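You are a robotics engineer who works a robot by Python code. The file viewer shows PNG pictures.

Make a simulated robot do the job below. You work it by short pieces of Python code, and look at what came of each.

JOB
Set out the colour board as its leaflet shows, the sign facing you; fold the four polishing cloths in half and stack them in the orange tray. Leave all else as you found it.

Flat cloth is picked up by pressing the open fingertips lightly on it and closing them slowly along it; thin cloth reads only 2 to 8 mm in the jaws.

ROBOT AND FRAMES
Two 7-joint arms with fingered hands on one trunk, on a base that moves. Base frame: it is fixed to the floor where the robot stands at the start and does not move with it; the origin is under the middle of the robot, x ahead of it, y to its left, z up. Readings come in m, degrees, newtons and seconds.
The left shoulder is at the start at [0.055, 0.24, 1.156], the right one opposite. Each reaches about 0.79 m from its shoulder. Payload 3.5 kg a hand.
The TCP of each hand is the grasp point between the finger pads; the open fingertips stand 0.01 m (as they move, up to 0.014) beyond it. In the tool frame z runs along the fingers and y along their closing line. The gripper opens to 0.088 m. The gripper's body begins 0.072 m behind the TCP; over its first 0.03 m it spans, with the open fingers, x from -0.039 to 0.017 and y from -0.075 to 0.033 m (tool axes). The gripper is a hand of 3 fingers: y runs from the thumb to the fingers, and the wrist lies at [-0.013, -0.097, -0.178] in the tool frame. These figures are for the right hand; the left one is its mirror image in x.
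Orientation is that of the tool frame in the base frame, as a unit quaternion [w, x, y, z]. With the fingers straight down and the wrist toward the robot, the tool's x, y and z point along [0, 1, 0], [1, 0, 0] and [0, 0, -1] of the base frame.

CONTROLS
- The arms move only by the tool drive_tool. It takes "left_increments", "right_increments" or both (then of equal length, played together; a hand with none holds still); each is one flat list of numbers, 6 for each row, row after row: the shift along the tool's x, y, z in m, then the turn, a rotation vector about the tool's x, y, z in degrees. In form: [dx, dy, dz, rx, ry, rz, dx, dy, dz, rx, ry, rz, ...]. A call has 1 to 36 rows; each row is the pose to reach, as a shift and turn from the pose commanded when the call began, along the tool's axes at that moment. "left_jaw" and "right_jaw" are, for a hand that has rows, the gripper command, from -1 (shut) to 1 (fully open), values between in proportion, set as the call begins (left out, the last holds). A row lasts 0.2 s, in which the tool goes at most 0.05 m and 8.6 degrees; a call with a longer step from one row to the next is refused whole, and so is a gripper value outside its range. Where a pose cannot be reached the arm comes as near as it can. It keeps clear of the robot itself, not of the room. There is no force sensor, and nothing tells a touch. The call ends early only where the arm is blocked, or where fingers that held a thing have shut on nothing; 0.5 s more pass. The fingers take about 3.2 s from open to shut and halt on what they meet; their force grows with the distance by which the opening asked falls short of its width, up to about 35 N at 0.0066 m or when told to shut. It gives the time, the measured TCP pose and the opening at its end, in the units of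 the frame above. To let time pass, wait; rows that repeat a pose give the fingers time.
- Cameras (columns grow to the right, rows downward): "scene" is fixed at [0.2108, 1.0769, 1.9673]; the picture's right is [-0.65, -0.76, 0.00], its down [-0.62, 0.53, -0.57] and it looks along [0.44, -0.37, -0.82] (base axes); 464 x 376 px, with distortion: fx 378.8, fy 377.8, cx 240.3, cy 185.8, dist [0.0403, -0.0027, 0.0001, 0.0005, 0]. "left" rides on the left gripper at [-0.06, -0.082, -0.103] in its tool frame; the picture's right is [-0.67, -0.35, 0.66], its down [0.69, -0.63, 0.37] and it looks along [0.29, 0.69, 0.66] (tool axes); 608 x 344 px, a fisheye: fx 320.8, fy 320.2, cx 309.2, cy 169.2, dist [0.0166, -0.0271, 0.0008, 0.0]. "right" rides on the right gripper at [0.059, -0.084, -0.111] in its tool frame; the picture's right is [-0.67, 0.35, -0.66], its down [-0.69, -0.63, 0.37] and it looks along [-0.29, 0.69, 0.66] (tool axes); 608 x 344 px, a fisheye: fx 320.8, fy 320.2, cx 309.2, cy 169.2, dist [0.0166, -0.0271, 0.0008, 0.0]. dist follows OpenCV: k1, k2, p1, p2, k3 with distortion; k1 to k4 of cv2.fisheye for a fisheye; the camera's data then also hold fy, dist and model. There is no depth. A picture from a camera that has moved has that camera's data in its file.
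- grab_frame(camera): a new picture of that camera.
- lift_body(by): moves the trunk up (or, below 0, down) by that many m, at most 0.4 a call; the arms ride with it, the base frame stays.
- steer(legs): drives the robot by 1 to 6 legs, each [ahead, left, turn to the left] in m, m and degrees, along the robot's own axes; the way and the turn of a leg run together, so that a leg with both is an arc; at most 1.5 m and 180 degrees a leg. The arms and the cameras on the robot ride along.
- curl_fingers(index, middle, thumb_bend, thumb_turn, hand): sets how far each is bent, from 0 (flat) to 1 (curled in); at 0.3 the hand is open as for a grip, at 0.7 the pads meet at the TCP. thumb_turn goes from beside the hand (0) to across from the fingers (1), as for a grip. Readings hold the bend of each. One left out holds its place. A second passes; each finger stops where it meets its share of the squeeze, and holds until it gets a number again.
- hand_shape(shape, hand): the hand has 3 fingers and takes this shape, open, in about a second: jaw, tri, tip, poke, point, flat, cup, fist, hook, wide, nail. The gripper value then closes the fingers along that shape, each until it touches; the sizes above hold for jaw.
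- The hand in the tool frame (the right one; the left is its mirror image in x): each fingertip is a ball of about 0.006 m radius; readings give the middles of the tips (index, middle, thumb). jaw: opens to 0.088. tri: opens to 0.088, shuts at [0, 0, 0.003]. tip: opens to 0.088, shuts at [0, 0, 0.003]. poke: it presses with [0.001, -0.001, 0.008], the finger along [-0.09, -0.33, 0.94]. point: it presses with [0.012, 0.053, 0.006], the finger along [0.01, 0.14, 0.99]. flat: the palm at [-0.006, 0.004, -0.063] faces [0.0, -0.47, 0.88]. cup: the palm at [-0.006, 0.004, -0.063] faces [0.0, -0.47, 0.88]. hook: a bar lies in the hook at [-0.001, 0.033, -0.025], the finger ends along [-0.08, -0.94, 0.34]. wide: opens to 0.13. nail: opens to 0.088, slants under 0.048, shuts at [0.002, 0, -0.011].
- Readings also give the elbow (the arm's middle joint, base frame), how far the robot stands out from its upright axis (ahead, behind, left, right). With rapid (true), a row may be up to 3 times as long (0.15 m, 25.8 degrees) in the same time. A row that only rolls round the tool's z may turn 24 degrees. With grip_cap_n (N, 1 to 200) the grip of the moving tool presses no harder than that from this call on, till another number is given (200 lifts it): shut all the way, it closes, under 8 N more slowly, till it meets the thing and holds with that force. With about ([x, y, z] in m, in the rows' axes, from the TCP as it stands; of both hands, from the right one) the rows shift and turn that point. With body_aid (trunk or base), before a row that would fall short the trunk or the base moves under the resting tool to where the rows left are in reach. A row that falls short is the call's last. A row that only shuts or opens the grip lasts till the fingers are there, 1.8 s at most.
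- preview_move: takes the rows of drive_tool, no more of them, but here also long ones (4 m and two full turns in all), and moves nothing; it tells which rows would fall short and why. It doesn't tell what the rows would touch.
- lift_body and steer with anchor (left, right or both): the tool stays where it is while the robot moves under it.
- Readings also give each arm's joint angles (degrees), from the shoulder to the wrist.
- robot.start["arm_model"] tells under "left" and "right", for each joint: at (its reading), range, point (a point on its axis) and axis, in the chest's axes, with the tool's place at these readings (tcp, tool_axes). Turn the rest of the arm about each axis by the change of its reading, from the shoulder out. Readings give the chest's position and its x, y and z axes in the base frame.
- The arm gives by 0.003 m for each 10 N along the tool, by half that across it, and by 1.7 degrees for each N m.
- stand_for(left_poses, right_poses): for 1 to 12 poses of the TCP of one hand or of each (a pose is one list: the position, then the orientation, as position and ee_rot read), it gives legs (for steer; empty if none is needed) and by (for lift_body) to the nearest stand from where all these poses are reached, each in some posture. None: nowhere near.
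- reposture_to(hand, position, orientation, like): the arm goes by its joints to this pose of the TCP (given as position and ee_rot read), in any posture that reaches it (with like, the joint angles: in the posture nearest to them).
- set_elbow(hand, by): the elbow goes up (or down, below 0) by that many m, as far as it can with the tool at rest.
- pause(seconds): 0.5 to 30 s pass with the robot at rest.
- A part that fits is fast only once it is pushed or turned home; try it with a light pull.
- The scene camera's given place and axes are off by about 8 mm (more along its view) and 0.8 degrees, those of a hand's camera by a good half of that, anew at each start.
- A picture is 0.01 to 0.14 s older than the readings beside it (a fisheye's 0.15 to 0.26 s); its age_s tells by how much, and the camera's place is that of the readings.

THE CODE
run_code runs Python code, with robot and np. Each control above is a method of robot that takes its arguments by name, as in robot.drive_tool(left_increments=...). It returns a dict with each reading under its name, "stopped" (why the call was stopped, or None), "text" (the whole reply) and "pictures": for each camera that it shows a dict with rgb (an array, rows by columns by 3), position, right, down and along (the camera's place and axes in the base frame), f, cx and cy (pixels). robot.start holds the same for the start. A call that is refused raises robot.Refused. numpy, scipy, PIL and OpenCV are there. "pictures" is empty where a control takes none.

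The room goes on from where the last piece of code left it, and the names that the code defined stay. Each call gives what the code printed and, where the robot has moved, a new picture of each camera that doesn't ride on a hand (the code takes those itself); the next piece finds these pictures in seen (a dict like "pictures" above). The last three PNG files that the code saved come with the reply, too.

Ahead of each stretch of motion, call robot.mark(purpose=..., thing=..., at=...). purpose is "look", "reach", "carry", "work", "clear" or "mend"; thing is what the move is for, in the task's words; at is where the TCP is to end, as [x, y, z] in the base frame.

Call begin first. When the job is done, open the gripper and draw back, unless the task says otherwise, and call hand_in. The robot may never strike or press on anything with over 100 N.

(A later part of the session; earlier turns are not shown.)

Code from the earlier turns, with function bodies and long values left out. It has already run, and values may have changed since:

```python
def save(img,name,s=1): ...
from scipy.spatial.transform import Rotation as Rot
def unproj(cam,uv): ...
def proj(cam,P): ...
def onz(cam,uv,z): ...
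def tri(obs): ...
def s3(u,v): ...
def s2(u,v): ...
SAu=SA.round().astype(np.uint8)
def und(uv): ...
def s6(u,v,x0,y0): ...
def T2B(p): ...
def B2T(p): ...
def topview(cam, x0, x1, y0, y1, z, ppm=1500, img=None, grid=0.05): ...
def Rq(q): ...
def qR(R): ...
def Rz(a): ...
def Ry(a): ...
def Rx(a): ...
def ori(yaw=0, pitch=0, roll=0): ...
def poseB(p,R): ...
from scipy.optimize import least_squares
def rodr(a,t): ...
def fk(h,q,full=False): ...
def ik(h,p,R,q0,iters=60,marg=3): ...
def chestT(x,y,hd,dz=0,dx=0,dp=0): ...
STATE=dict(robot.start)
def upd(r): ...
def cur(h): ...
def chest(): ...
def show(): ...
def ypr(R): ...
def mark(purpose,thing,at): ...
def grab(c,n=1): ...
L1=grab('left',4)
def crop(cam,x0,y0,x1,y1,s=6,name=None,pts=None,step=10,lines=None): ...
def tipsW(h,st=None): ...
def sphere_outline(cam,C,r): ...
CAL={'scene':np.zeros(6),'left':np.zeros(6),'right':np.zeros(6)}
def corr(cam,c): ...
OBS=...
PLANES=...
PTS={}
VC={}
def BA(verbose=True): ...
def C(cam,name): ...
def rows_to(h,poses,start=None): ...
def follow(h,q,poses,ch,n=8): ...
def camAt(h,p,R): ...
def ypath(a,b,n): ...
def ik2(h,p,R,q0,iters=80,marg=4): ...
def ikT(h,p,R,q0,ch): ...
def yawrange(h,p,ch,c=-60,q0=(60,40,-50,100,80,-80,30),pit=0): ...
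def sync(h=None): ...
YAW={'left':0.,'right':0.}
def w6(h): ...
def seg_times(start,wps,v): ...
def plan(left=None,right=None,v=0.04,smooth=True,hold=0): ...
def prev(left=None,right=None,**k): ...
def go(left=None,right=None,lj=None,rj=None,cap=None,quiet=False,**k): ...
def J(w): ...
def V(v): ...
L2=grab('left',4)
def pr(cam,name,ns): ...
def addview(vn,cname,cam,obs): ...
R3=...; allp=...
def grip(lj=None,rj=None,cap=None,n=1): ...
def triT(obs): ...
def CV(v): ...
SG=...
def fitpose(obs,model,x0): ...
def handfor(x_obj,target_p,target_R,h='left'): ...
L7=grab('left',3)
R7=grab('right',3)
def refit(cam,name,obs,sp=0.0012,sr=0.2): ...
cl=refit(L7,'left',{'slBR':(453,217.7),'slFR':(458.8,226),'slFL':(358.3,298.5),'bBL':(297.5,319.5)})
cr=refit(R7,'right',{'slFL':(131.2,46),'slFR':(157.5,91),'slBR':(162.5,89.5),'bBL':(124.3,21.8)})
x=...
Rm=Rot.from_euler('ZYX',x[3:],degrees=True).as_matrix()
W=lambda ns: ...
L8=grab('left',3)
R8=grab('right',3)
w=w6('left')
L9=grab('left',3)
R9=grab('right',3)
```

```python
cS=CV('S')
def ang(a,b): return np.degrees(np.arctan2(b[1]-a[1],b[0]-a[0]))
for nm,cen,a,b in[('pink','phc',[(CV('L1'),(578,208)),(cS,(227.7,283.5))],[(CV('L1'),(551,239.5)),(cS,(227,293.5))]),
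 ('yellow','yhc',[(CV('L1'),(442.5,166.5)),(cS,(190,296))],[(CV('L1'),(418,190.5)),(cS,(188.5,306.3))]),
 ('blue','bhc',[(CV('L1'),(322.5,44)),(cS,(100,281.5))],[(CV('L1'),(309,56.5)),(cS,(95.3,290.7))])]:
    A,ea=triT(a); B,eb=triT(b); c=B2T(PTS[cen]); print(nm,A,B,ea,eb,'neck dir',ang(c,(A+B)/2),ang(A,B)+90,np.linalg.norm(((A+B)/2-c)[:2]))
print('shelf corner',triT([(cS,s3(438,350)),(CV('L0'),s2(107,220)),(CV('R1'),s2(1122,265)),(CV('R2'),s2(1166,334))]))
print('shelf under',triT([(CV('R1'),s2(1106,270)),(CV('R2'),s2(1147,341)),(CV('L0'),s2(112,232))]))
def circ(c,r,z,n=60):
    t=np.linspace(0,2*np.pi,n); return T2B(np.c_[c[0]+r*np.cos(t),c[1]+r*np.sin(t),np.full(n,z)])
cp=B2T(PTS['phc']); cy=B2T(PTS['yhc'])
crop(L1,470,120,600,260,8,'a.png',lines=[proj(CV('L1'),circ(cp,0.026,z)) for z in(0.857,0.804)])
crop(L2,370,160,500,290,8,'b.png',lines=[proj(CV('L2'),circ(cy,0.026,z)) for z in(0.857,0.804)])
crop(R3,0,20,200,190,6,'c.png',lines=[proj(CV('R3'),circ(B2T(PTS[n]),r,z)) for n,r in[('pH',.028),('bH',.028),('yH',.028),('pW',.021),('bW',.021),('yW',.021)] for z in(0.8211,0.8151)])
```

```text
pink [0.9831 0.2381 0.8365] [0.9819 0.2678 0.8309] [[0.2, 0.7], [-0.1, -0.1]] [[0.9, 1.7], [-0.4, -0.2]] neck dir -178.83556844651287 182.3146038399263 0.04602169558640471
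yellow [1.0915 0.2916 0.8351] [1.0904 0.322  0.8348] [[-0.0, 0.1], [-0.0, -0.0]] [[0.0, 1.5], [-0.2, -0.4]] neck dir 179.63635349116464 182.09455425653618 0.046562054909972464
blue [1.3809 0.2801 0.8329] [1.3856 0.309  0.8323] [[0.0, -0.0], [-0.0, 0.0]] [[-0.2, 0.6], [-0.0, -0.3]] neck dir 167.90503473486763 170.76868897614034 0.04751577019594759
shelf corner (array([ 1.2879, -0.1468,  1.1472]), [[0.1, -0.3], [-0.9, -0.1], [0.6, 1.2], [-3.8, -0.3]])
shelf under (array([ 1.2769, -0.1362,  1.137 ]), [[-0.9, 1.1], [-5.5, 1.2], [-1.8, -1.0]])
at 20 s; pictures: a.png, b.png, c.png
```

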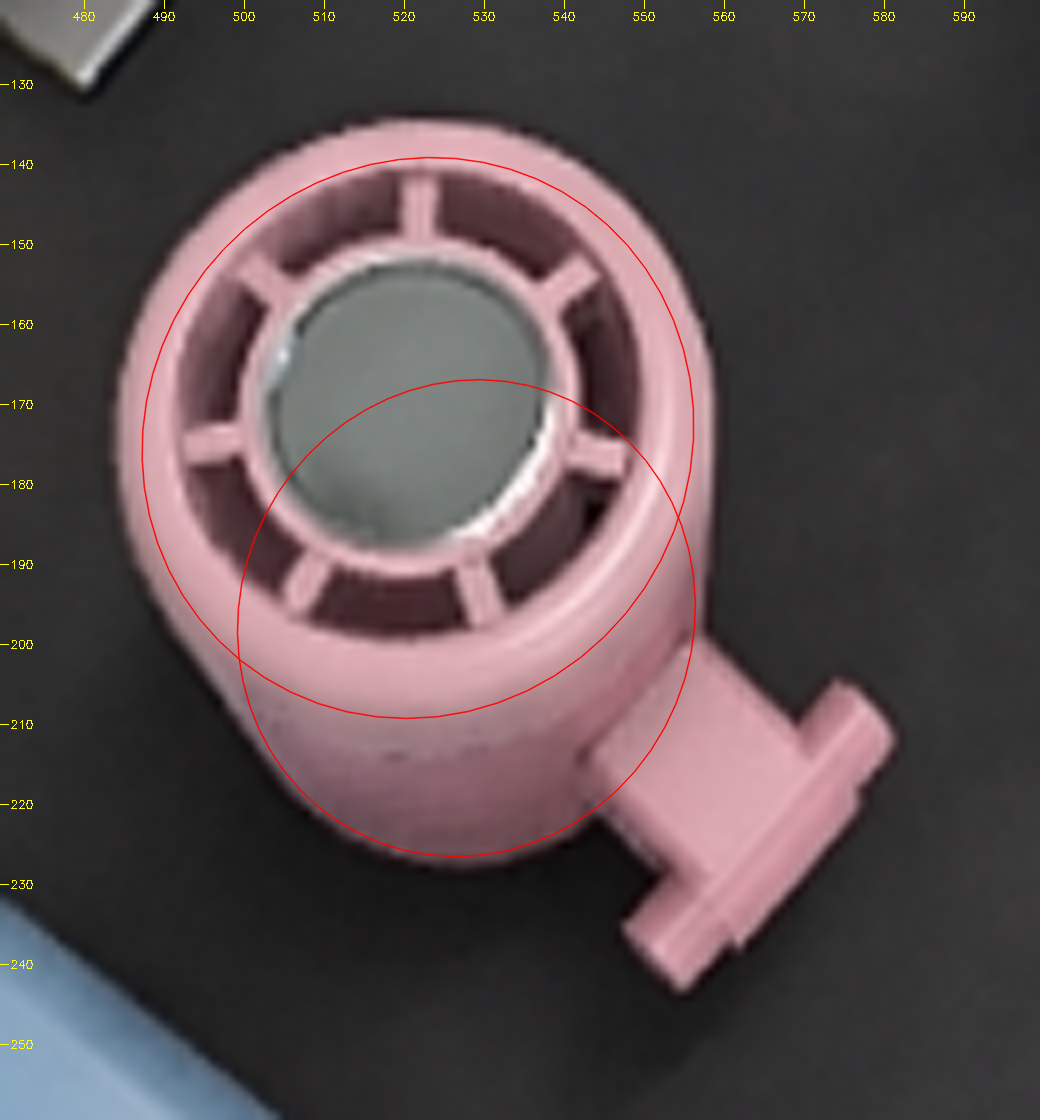

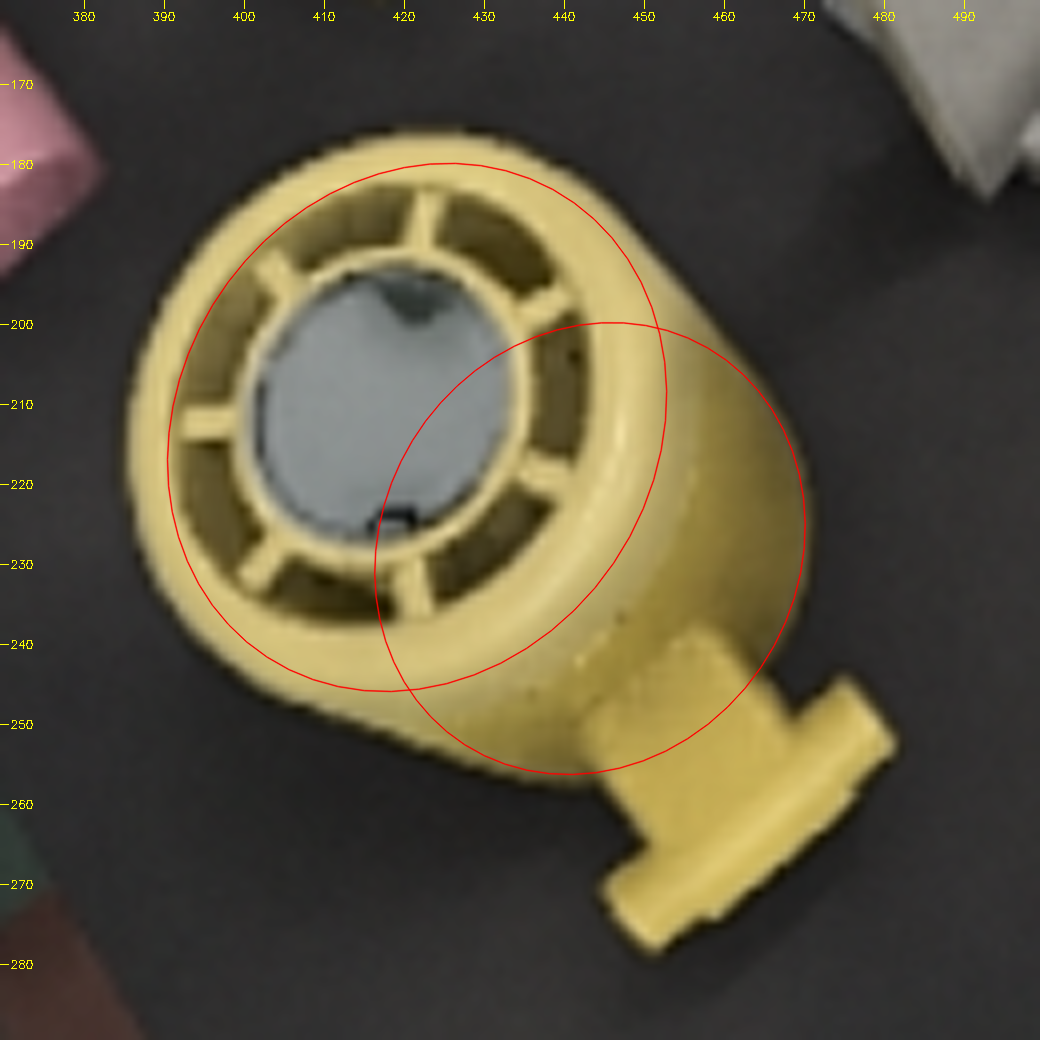

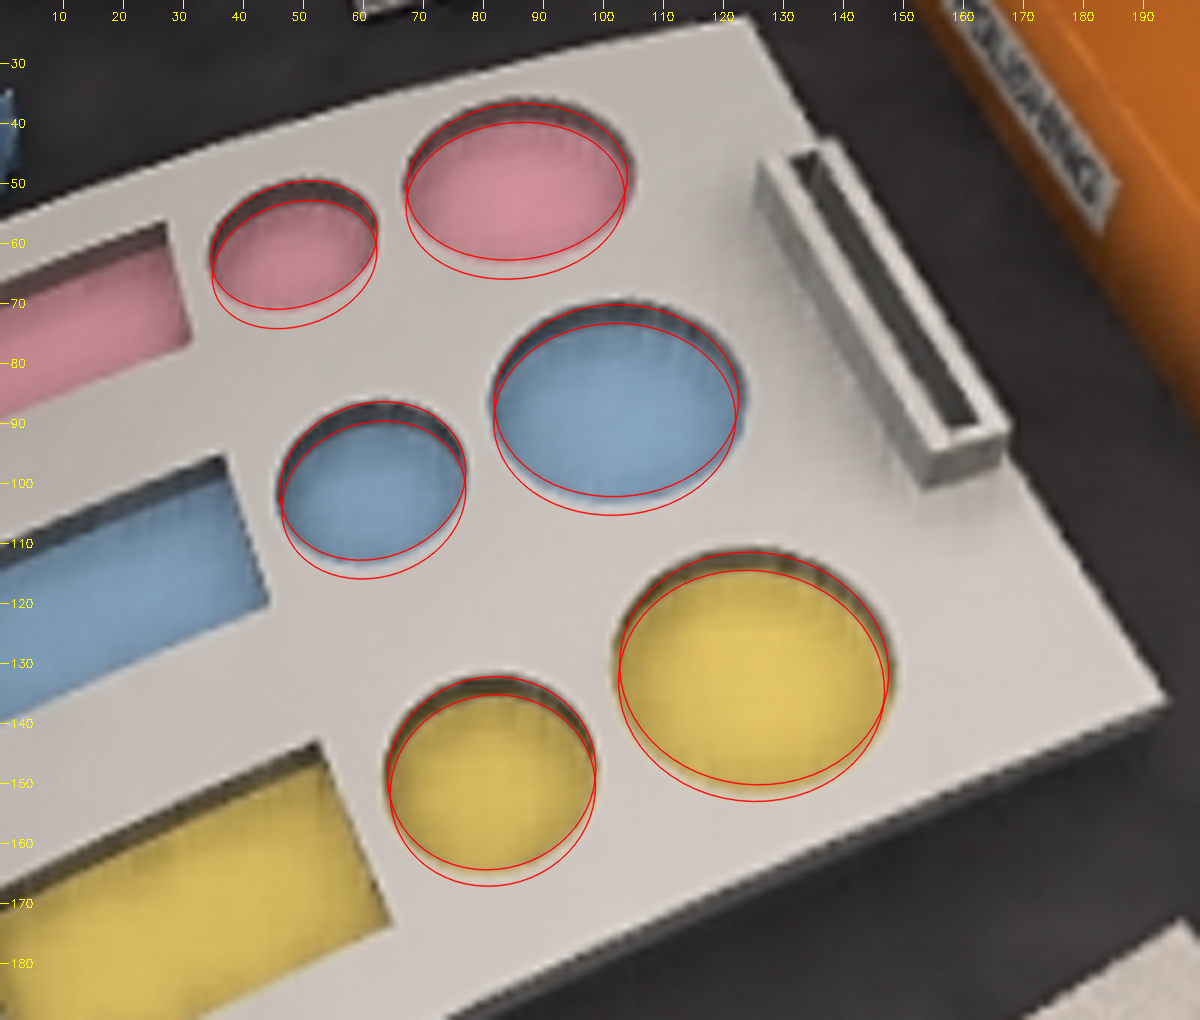

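```python
SHELF=(np.array([1.283,-0.15,1.13]),np.array([1.55,0.335,1.5]))
def dbox(p,b): return np.linalg.norm(np.maximum(0,np.maximum(b[0]-p,p-b[1])),axis=-1)
def clear(left=None,right=None,**k):
    W=plan(left,right,**k)
    for h in W:
        s=1 if h=='left' else -1
        pts={'wrist':(0.013*s,-0.097,-0.178),'flange':(0.013*s,-0.045,-0.108),'cam':(-0.06*s,-0.082,-0.107),'knuckle':(0,0.03,-0.075)}
        print(h,{n:round(float(min(dbox(w[:3]+ori(*w[3:])@np.array(p),SHELF) for w in W[h])),3) for n,p in pts.items()})
def at_tool(c,z,yaw,off=(0.0015,-0.0008),pitch=0,roll=0):
    # TCP such that tool point (offx,offy,0) is over c
    p=np.array([c[0],c[1],z])-ori(yaw,pitch,roll)@np.array([off[0],off[1],0]); return (p[0],p[1],p[2],yaw,pitch,roll)
mark('clear','the sign',[1.196,-0.011,0.94])
w=w6('left')
go(left=[(w[0],w[1],w[2]+0.004)],lj=J(0.03),v=0.004,smooth=False,hold=3)
cy=B2T(PTS['yhc']); YG=-172
path=[(w[0],w[1],0.94,0,0,0),(1.13,0.10,0.94,-60,0,0),(1.12,0.26,0.92,-140,0,0),at_tool(cy,0.895,YG)]
clear(left=path); prev(left=path)
```

```text
left at [ 1.1972 -0.0114  0.8987] [ 2.9  1.5 -2.5] err mm [ 0.8 -0.7  0.3] w 0.0304 q [  63.   21.  -53.   96.   59. -113.  109.] elb [0.99 0.27 1.01] t 21.4
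left {'wrist': 0.074, 'flange': 0.157, 'cam': 0.154, 'knuckle': 0.133}
24 rows: every row is in reach
left
at 21 s; pictures: scene
```

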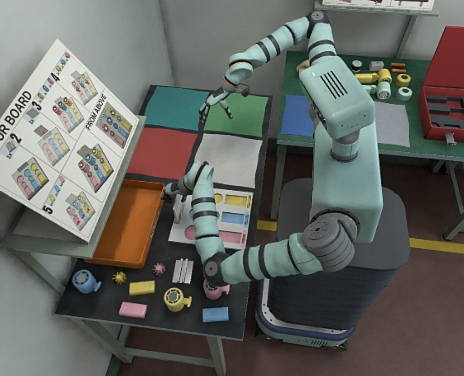

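```python
mark('reach','the yellow housing',path[-1][:3])
path[0]=path[0]+(V(0.018),)
go(left=path,lj=J(0.08))
L10=grab('left',3); R10=grab('right',3); ST10=dict(STATE)
crop(L10,0,0,608,344,2,'l.png',pts=pr(L10,'left',allp),step=50); crop(R10,0,0,300,200,4,'r.png',step=20)
```

```text
left at [1.1366 0.3079 0.8946] [-171.8   -0.1    0.3] err mm [ 0.1  0.1 -0.4] w 0.0784 q [  72.   57.  -68.   71.  163. -142.  -86.] elb [0.97 0.42 1.12] t 27.0
at 27 s; pictures: scene, l.png, r.png
```

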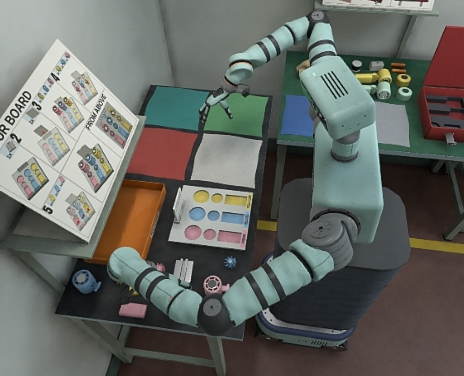

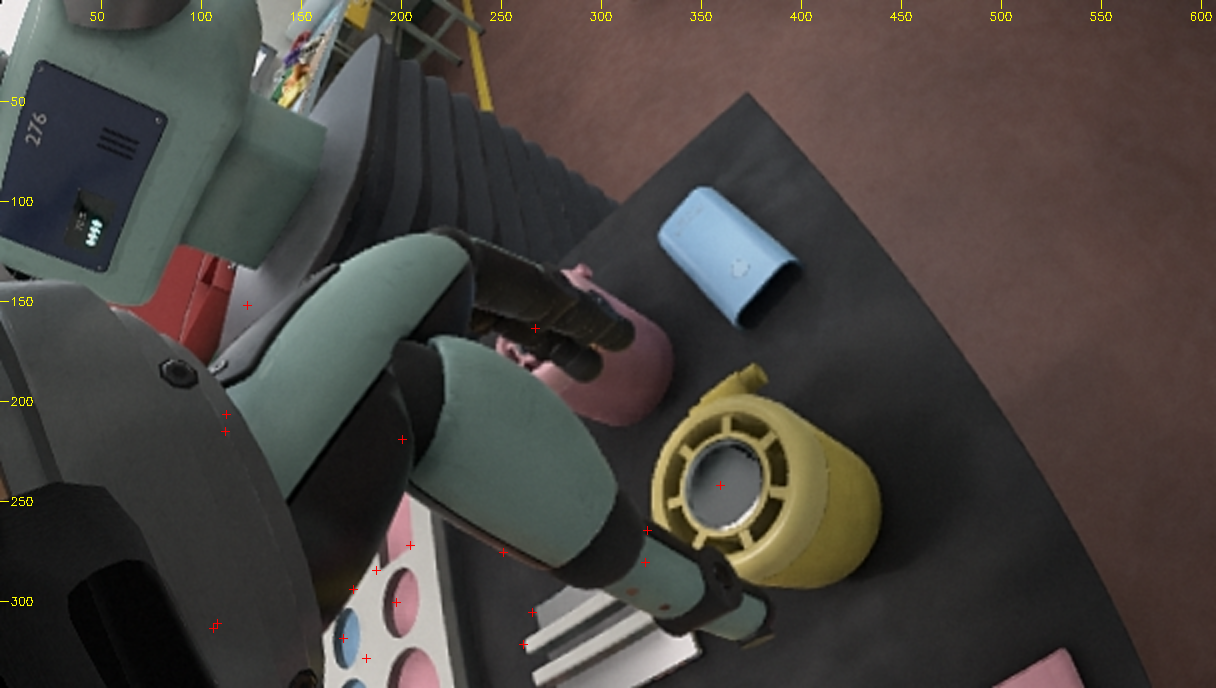

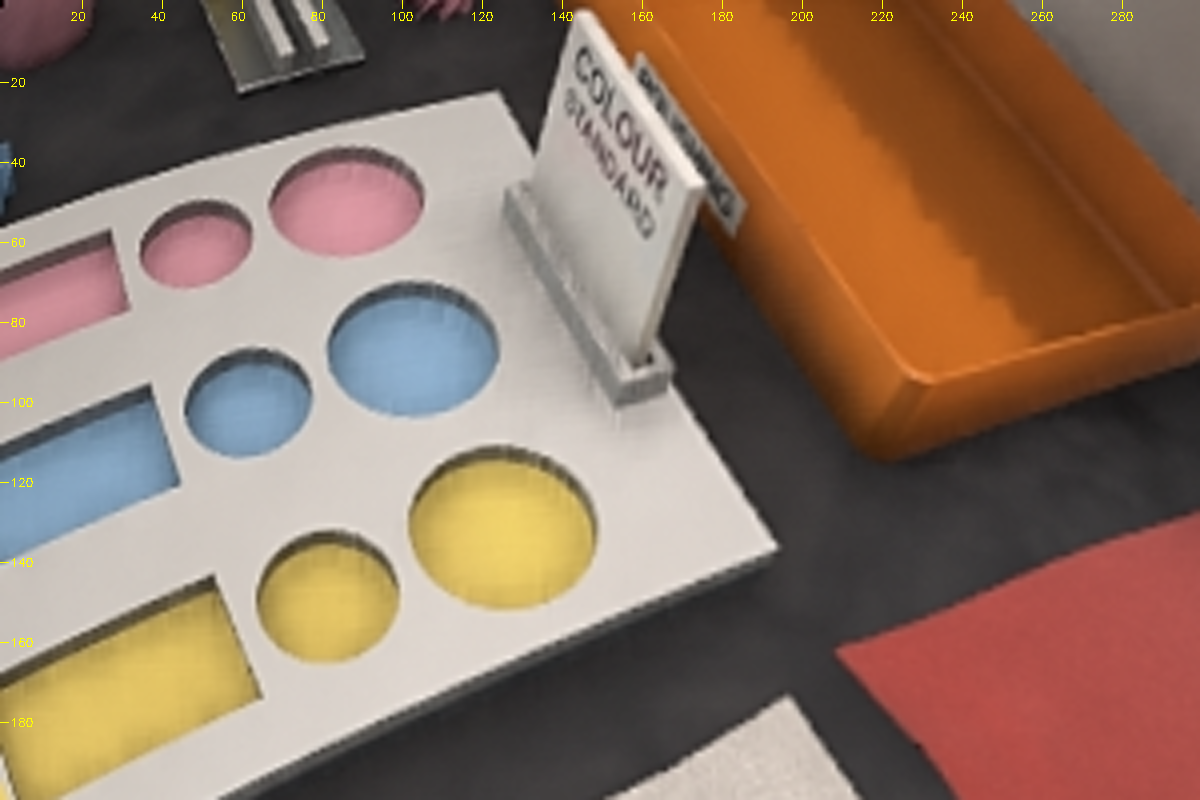

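```python
print(dict(zip(['yhc','stFR','ribR','stFL','pW','pcBL','pcBR'],pr(L10,'left',['yhc','stFR','ribR','stFL','pW','pcBL','pcBR']).round(1).tolist())))
crop(L10,160,170,450,344,5,'l.png',pts=pr(L10,'left',allp)); crop(L10,310,30,420,180,7,'a.png'); crop(SAu,190,290,260,350,12,'s.png')
```

```text
{'yhc': [359.9, 242.1], 'stFR': [265.8, 306.0], 'ribR': [261.4, 321.9], 'stFL': [323.4, 264.8], 'pW': [198.0, 301.0], 'pcBL': [204.8, 272.4], 'pcBR': [187.9, 284.8]}
at 27 s; pictures: l.png, a.png, s.png
```

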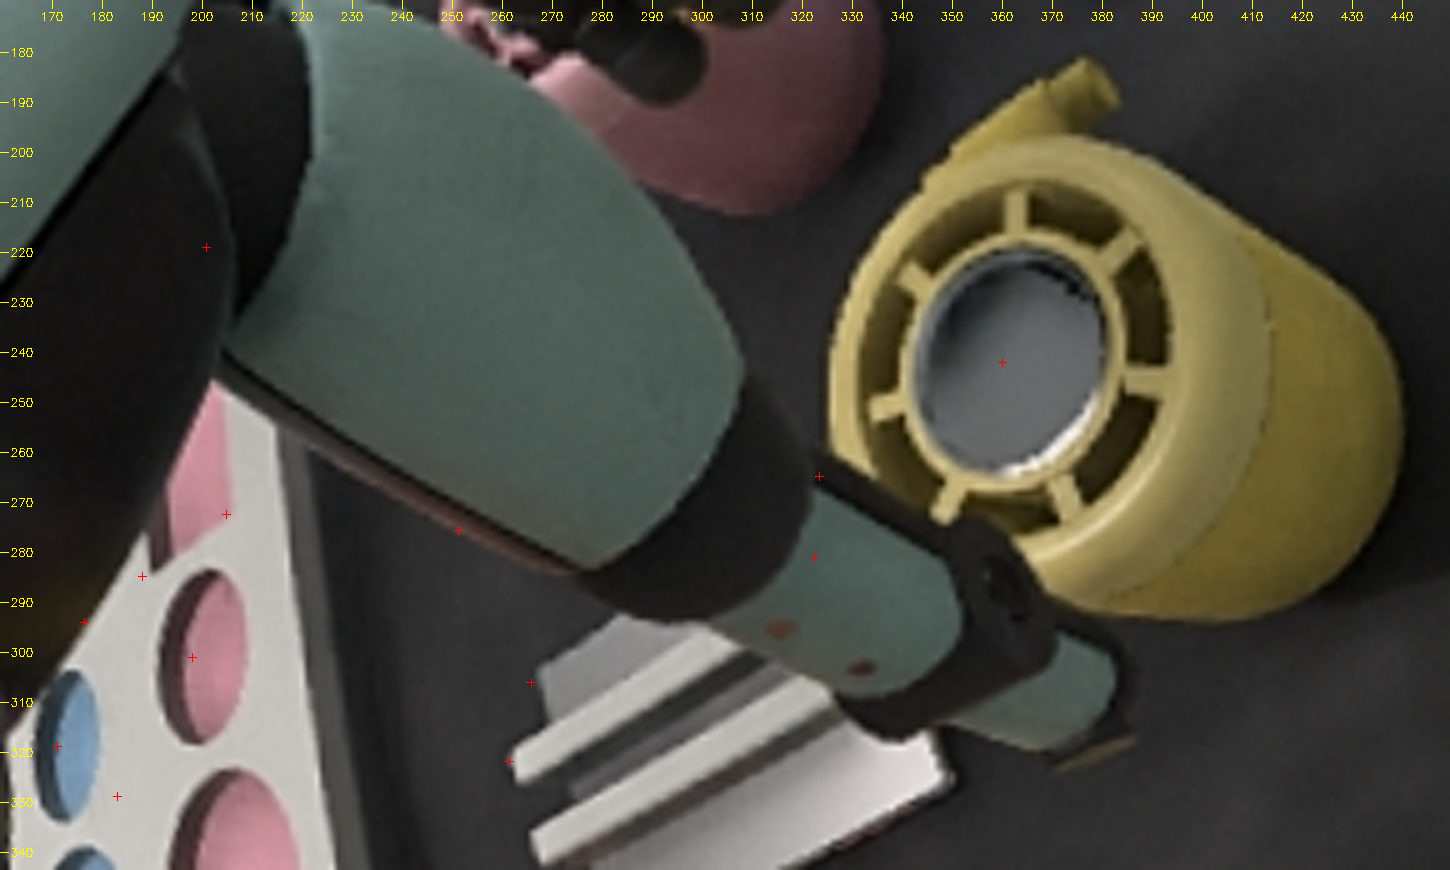

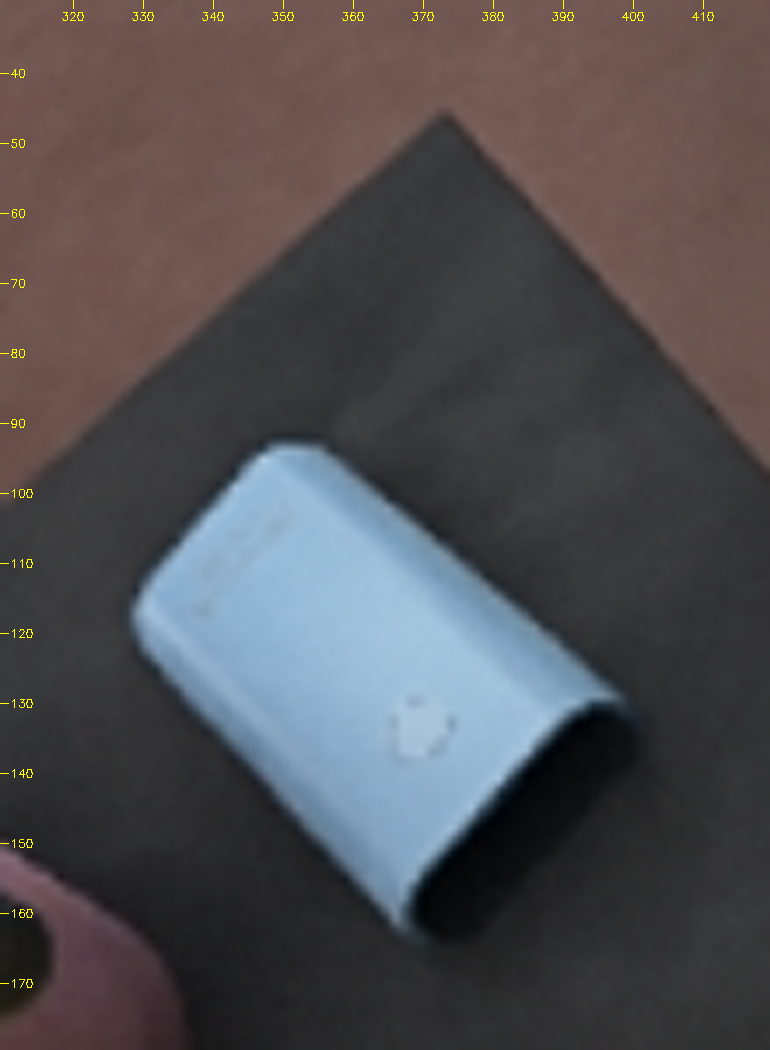

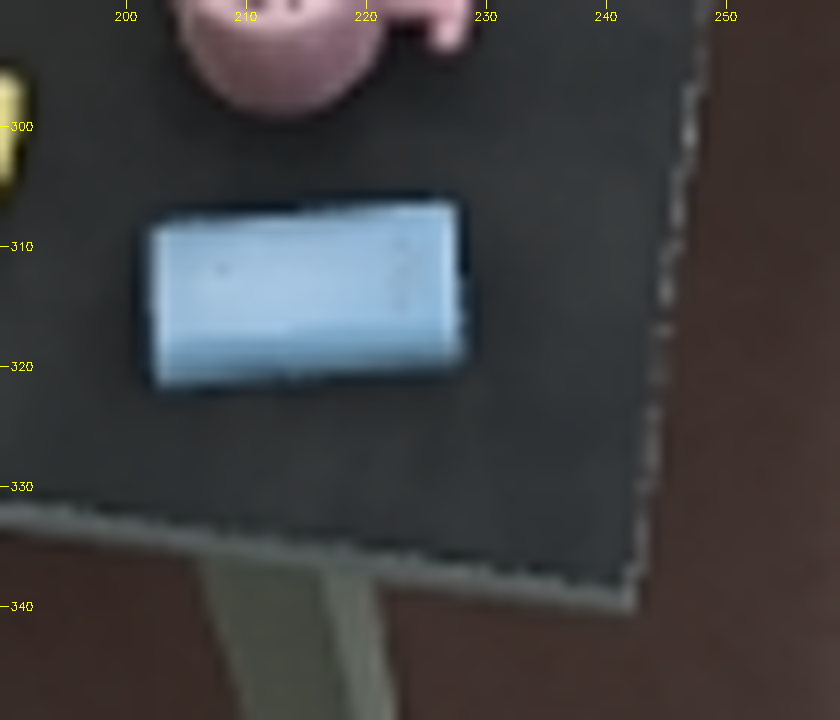

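```python
addview('L10','left',L10,{'yhc':(362.2,242.3),'stFR':(267,304.5),'ribR':(261.8,320.8),'pW':(200.2,300.8),'bW':(173.1,318.8),'pcBR':(190,284.3)})
OBS['bcb']={'L10':(369.6,133.8),'L1':(458,252.7)}; PLANES[4].append('bcb')
OBS['tFL']={'L10':(373.2,45.3),'S':(242.3,338.5)}; PLANES[1].append('tFL')
for v in ('L0','R0','L1','R1'): pass
BA(False)
for c in CAL: print(c,(CAL[c][:3]*1000).round(1),np.degrees(CAL[c][3:]).round(2))
print({v:(VC[v][:3]*1000).round(1).tolist() for v in VC})
for n in ['yhc','phc','bhc','pH','bH','yH','tFL','bcb','bBL']: print(n,B2T(PTS[n]))
print('direct',B2T(onz(C(L10,'left'),[(362.2,242.3)],B2T(PTS['yhc'])[2])))
```

```text
scene [-10.9  -1.8 -11.5] [0.56 0.07 0.34]
left [-10.3  -0.9 -16.9] [ 0.34 -0.02  0.11]
right [ 0.7 -1.7 -3.8] [ 0.27  0.23 -0.05]
{'L0': [0.1, -0.0, 0.0], 'R0': [-0.0, -0.1, 0.1], 'L1': [0.1, 0.4, -1.4], 'R1': [0.2, 0.2, -1.4], 'L2': [-0.1, -0.7, 1.6], 'R2': [-0.4, -0.2, 0.8], 'L3': [0.2, 0.2, 0.2], 'R3': [-0.1, -0.0, 0.1], 'L10': [-0.4, -0.1, -0.3]}
yhc [1.1376 0.3067 0.8627]
phc [1.0284 0.2538 0.8627]
bhc [1.4292 0.2847 0.8627]
pH [1.1313 0.0651 0.8203]
bH [ 1.1313 -0.0104  0.8203]
yH [ 1.1314 -0.0868  0.8203]
tFL [0.9187 0.3843 0.8008]
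bcb [1.0311 0.3301 0.8142]
bBL [1.2093 0.1071 0.8209]
direct [[1.1382 0.3074 0.8627]]
at 27 s; pictures: none, as the robot has not moved
```

```python
cy=np.array([1.138,0.3072])
g=at_tool(cy,0.849,YG)
mark('reach','the yellow housing',g[:3])
go(left=[g],v=0.016)
grip(lj=-1,cap=14)
L11=grab('left',3)
crop(L11,160,60,560,344,3,'l.png',pts=pr(L11,'left',allp),step=20)
```

```text
left at [1.1375 0.3083 0.8488] [-171.8   -0.1    0.2] err mm [ 0.5 -0.3 -0.2] w 0.0784 q [  67.   53.  -65.   66.  155. -139.  -91.] elb [0.97 0.41 1.09] t 28.1
left grip w 0.0493 at [1.1375 0.3083 0.849 ] [-171.8   -0.2    0.3] tips [[-0.0042, 0.0309, 0.0028], [0.0091, 0.0326, 0.0026], [-0.0006, -0.0314, 0.0024]] t 29.8
at 30 s; pictures: scene, l.png
```

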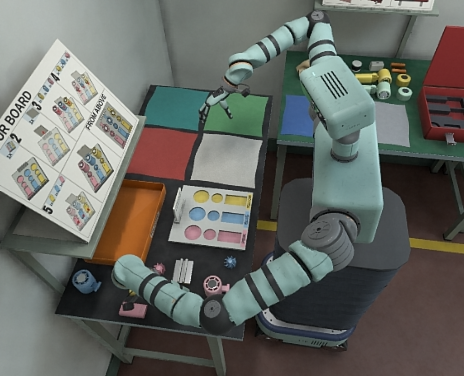

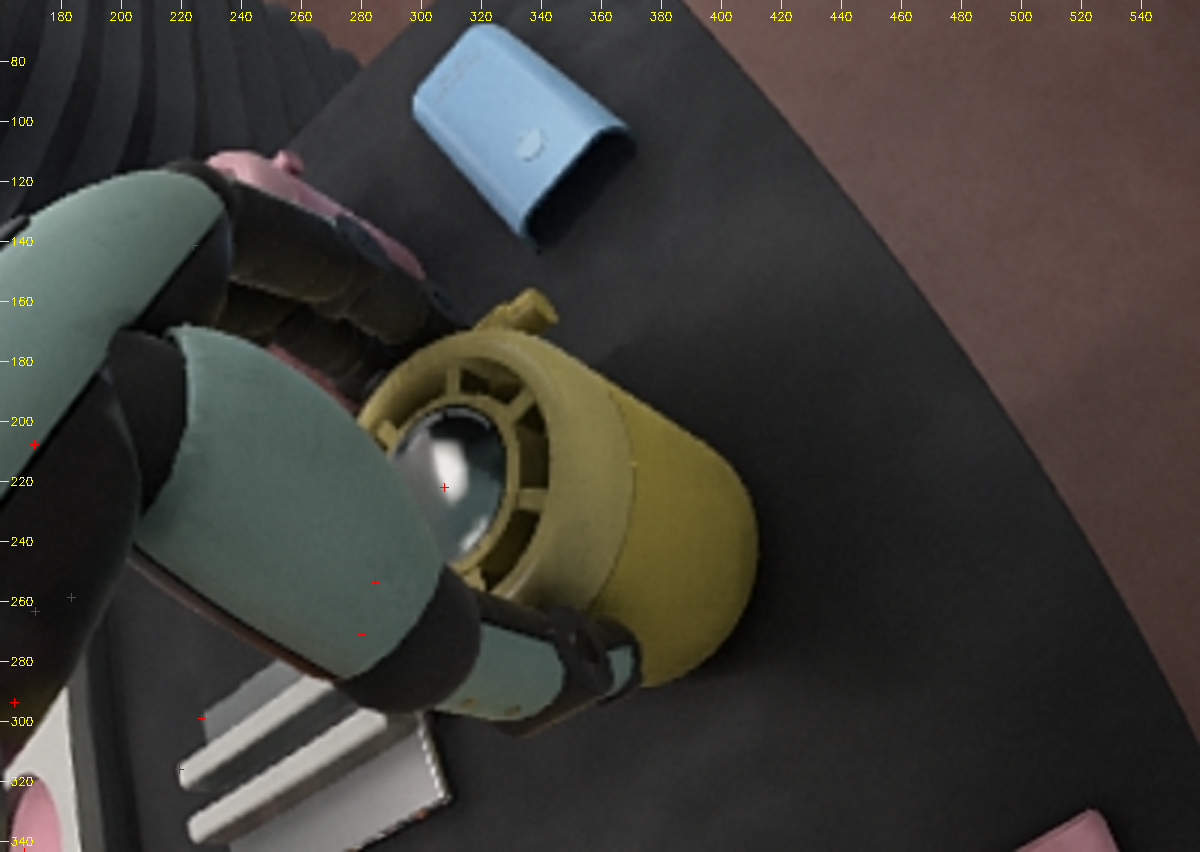

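```python
w=w6('left'); yH=B2T(PTS['yH'])
tg=at_tool(yH,0.876,6.6)
path=[(w[0],w[1],0.887,V(0.015)),(1.11,0.15,0.89,-100),(1.10,-0.03,0.89,-25),(tg[0]-0.003,tg[1],0.885,6.6),tg+(V(0.01),)]
clear(left=path); r=prev(left=path)
if 'every row' in r['text']:
    mark('carry','the yellow housing',tg[:3]); go(left=path)
    L12=grab('left',3); R12=grab('right',3)
    crop(L12,260,120,520,344,4,'l.png',pts=pr(L12,'left',allp),step=20); crop(R12,40,30,220,180,6,'r.png',pts=pr(R12,'right',allp))
```

```text
left {'wrist': 0.083, 'flange': 0.17, 'cam': 0.164, 'knuckle': 0.212}
27 rows: every row is in reach
left 
STOPPED: stopped in row 7 (left hand): the held thing left the tool; the commanded pose is now the measured one
time: 31.5
left_position: [0.6814, 0.9262, 0.8884]
left_ee_rot: [0.001, 0.997, -0.074, 0.002]
left_gripper_width: 0.0226
left_shape: jaw
left_bend: [0.61, 0.58, 0.61, 1.0]
left_fingertips: [[-0.0051, 0.0159, 0.0029], [0.0087, 0.02, 0.0039], [-0.0008, -0.0152, 0.0026]]
left_joint angles: [66.4, 58.5, -61.8, 80.5, 153.9, -113.9, -69.1]
left_elbow: [0.427, 0.957, 1.109]
right_position: [1.0133, 0.5132, 1.0211]
right_ee_rot: [-0.086, 0.244, 0.966, 0.022]
right_gripper_width: 0.0877
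right_shape: jaw
right_bend: [0.3, 0.3, 0.3, 0.97]
right_fingertips: [[0.0043, 0.0493, 0.0028], [-0.0093, 0.0497, 0.0023], [-0.0001, -0.051, 0.0007]]
right_joint angles: [104.9, 104.0, -102.3, 126.6, -96.8, 43.2, -164.6]
right_elbow: [0.932, 0.135, 1.265]
left joints allow a turn about the tool's z of: [160.0, -190.0]
trunk travel left (down, up): [-0.237, 0.218]
robot x, y, heading: [0.4999, 0.4388, 41.4]
stands out: [0.6, 0.26, 0.5, 0.59]
chest position: [0.5049, 0.4474, 1.1601]
chest axes: [[0.7443, 0.6553, -0.1291], [-0.6608, 0.7506, 0.0004], [0.0972, 0.085, 0.9916]]
stopped in row 7 (left hand): the held thing left the tool; the commanded pose is now the measured one
left at [1.1249 0.2382 0.8884] [-140.2    0.1    0.2] err mm [ -7.4 326.4  12.4] w 0.0226 q [  66.   58.  -62.   80.  154. -114.  -69.] elb [0.96 0.43 1.11] t 31.5
at 32 s; pictures: scene, l.png, r.png
```

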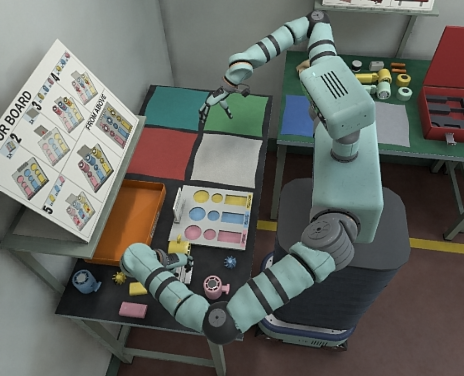

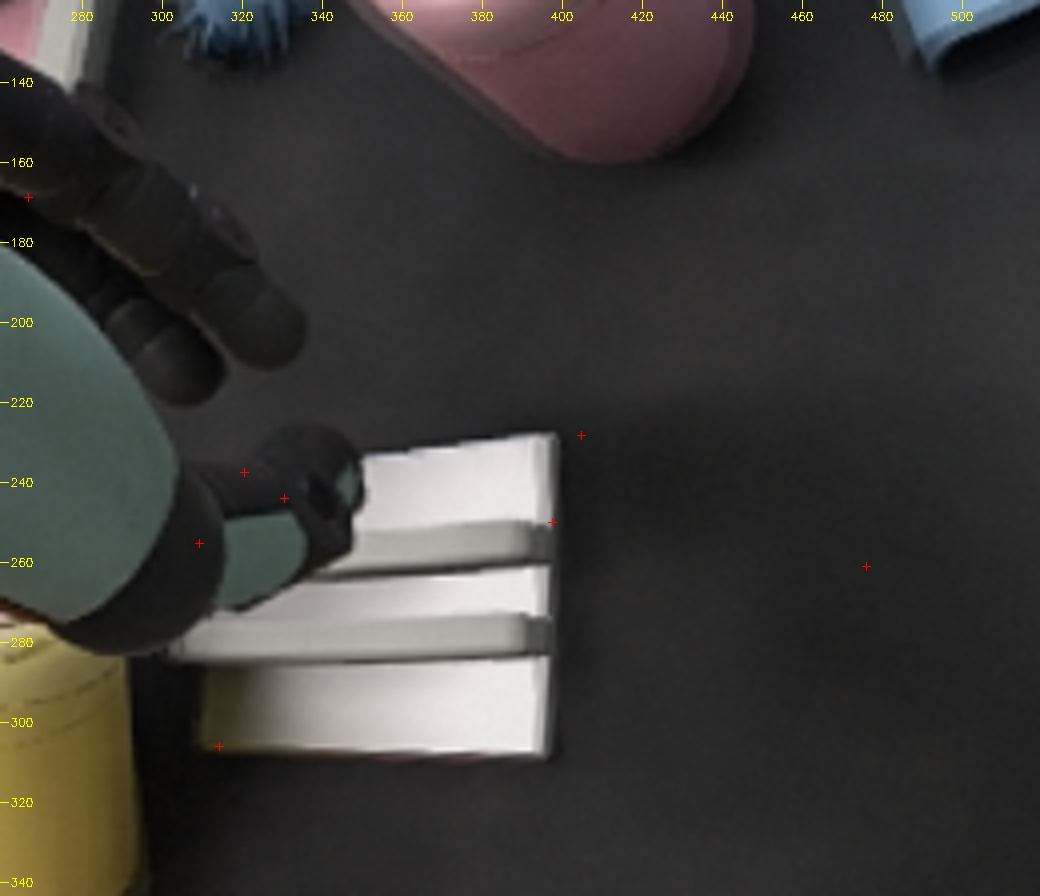

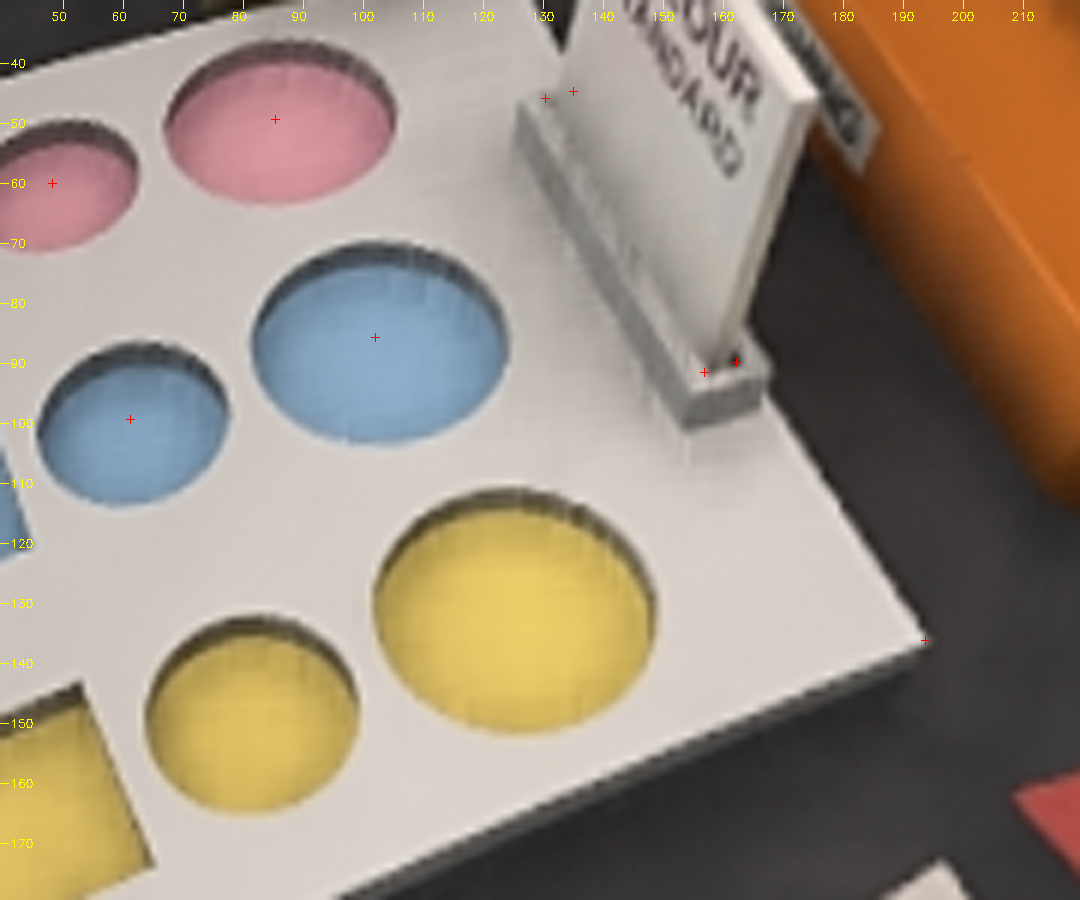

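```python
sync('left'); YAW['left']=-140
S13=grab('scene',6); L13=grab('left',3); R13=grab('right',3)
crop(S13,110,190,260,330,8,'s.png'); crop(L13,0,0,608,344,2,'l.png',pts=pr(L13,'left',allp),step=50); crop(R13,0,0,200,100,6,'r.png',pts=pr(R13,'right',allp))
```

```text
at 32 s; pictures: s.png, l.png, r.png
```

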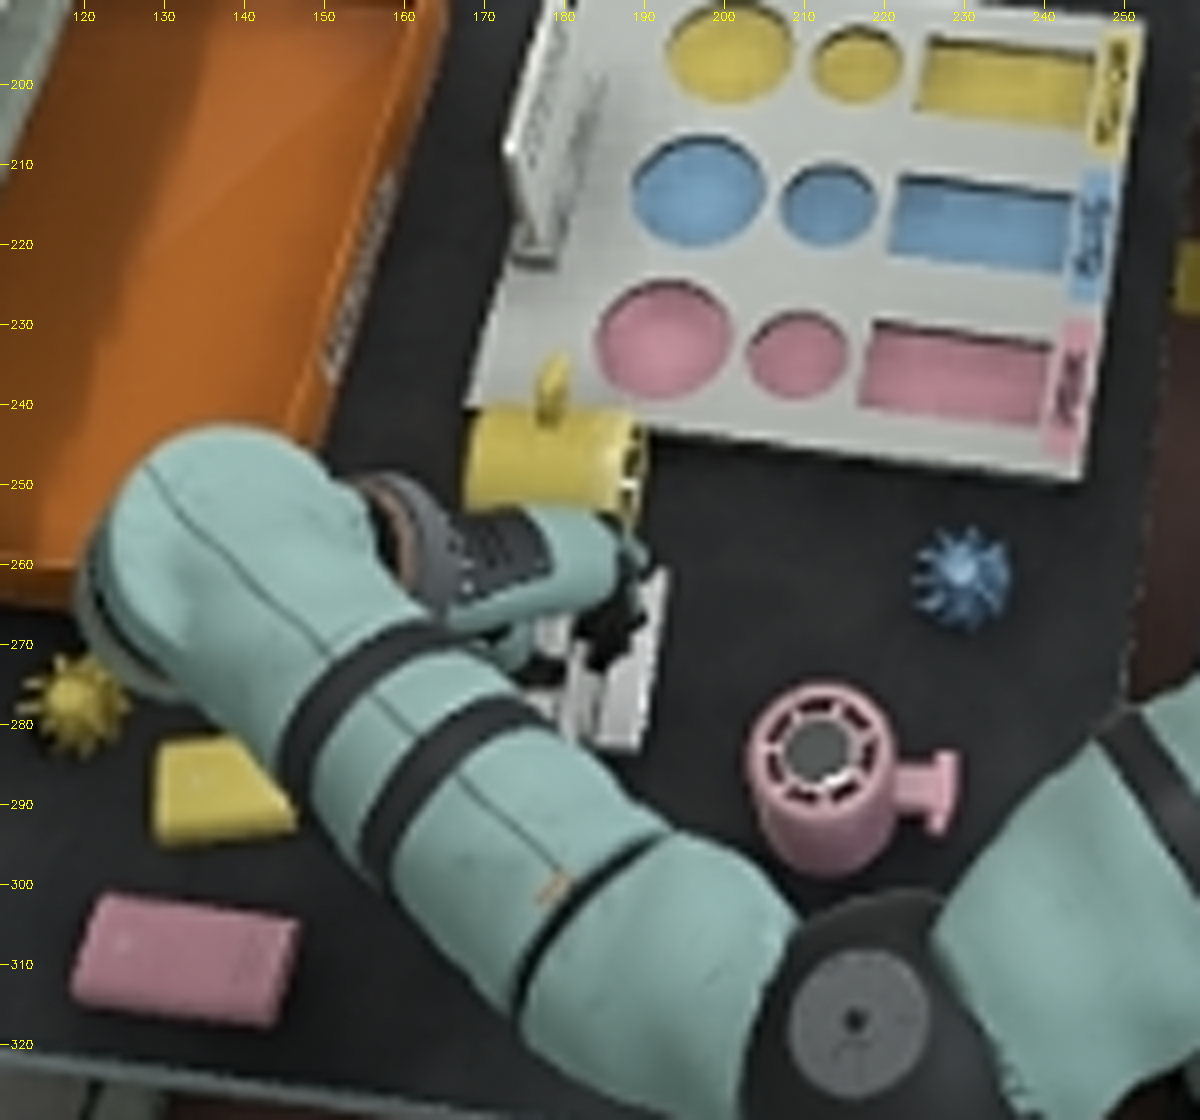

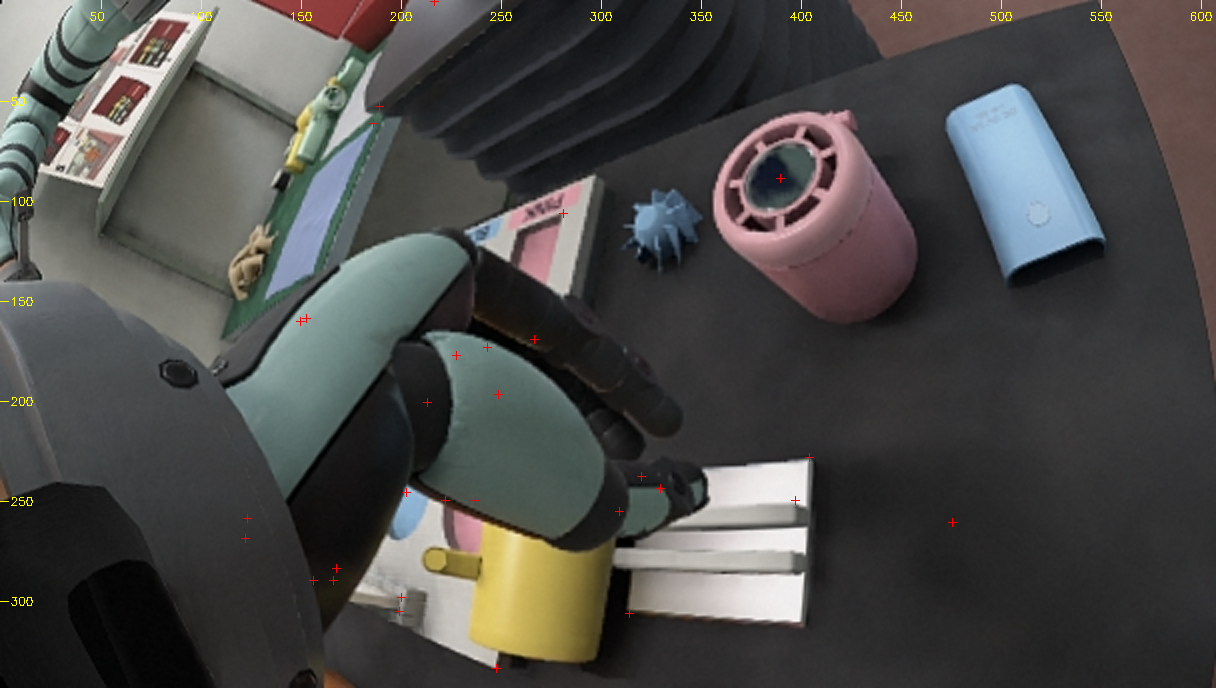

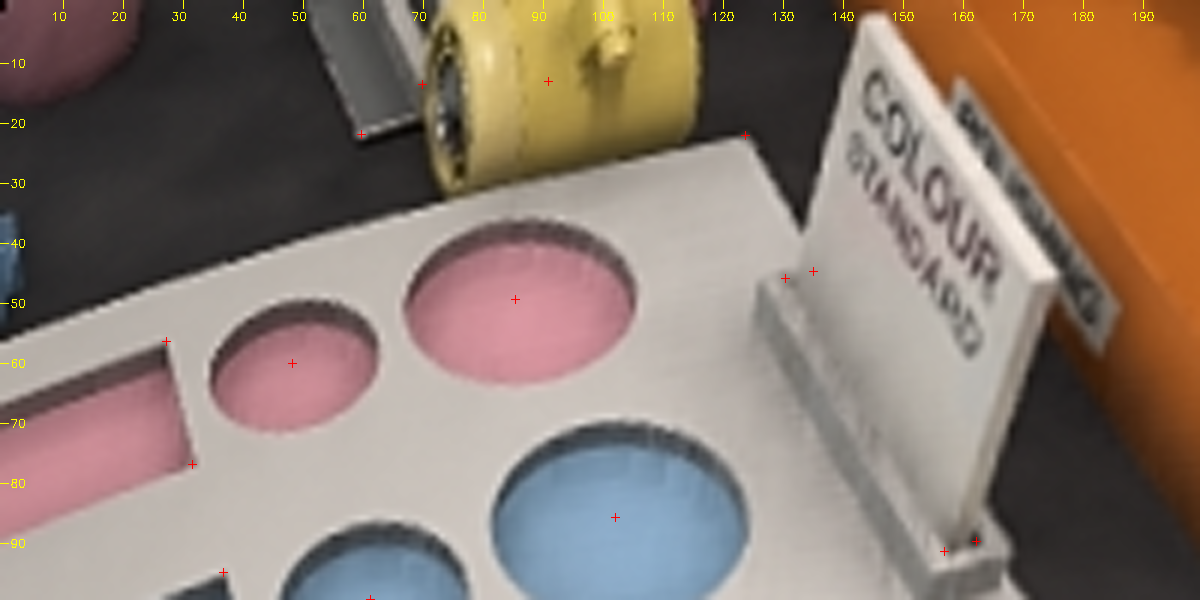

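```python
def hous_lines(x,prof=((0.0,0.026),(0.043,0.0282),(0.055,0.0282),(0.061,0.0225))):
    # x: bottom centre xyz, rotation matrix (z = axis, x = neck)
    c,Rm=x; t=np.linspace(0,2*np.pi,60); out=[]
    for z,r in prof: out.append(T2B(c+np.c_[r*np.cos(t),r*np.sin(t),np.full(60,z)]@Rm.T))
    out.append(T2B(c+np.array([[0.028,0,0.031],[0.0465,0,0.031],[0.0465,0.015,0.031],[0.0465,-0.015,0.031]])@Rm.T))
    return out
def lying(cx,cy,cz,yaw,neck):
    Rm=Rz(yaw)@Ry(-90)@Rz(neck); return (np.array([cx,cy,cz])-Rm@[0,0,0.0305],Rm)
cl=C(L13,'left'); cr=refit(R13,'right',{'bBL':(124,22),'stFR':(60,22.3),'pH':(86.2,49)}); cs=corr(S13,CAL['scene'])
print(triT([(cr,(74.3,17.5)),(cs,(188.7,247.5))]))
H=lying(1.165,0.135,0.832,0,-45); ls=hous_lines(H); print(H[1][:,0],H[1][:,2])
crop(L13,190,230,330,344,8,'l.png',lines=[proj(cl,l) for l in ls]); crop(R13,50,0,140,50,12,'r.png',lines=[proj(cr,l) for l in ls]); crop(S13,155,225,205,265,20,'s.png',lines=[proj(cs,l) for l in ls])
```

```text
refit [-0.2  0.3 -0.2] [-0.04 -0.07  0.06] [ 0.1  0.1  0.1 -0.4 -0.3  0.3]
(array([1.1293, 0.1306, 0.8323]), [[0.4, -0.1], [0.2, 0.1]])
[ 0.     -0.7071  0.7071] [-1.  0.  0.]
at 32 s; pictures: l.png, r.png, s.png
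```

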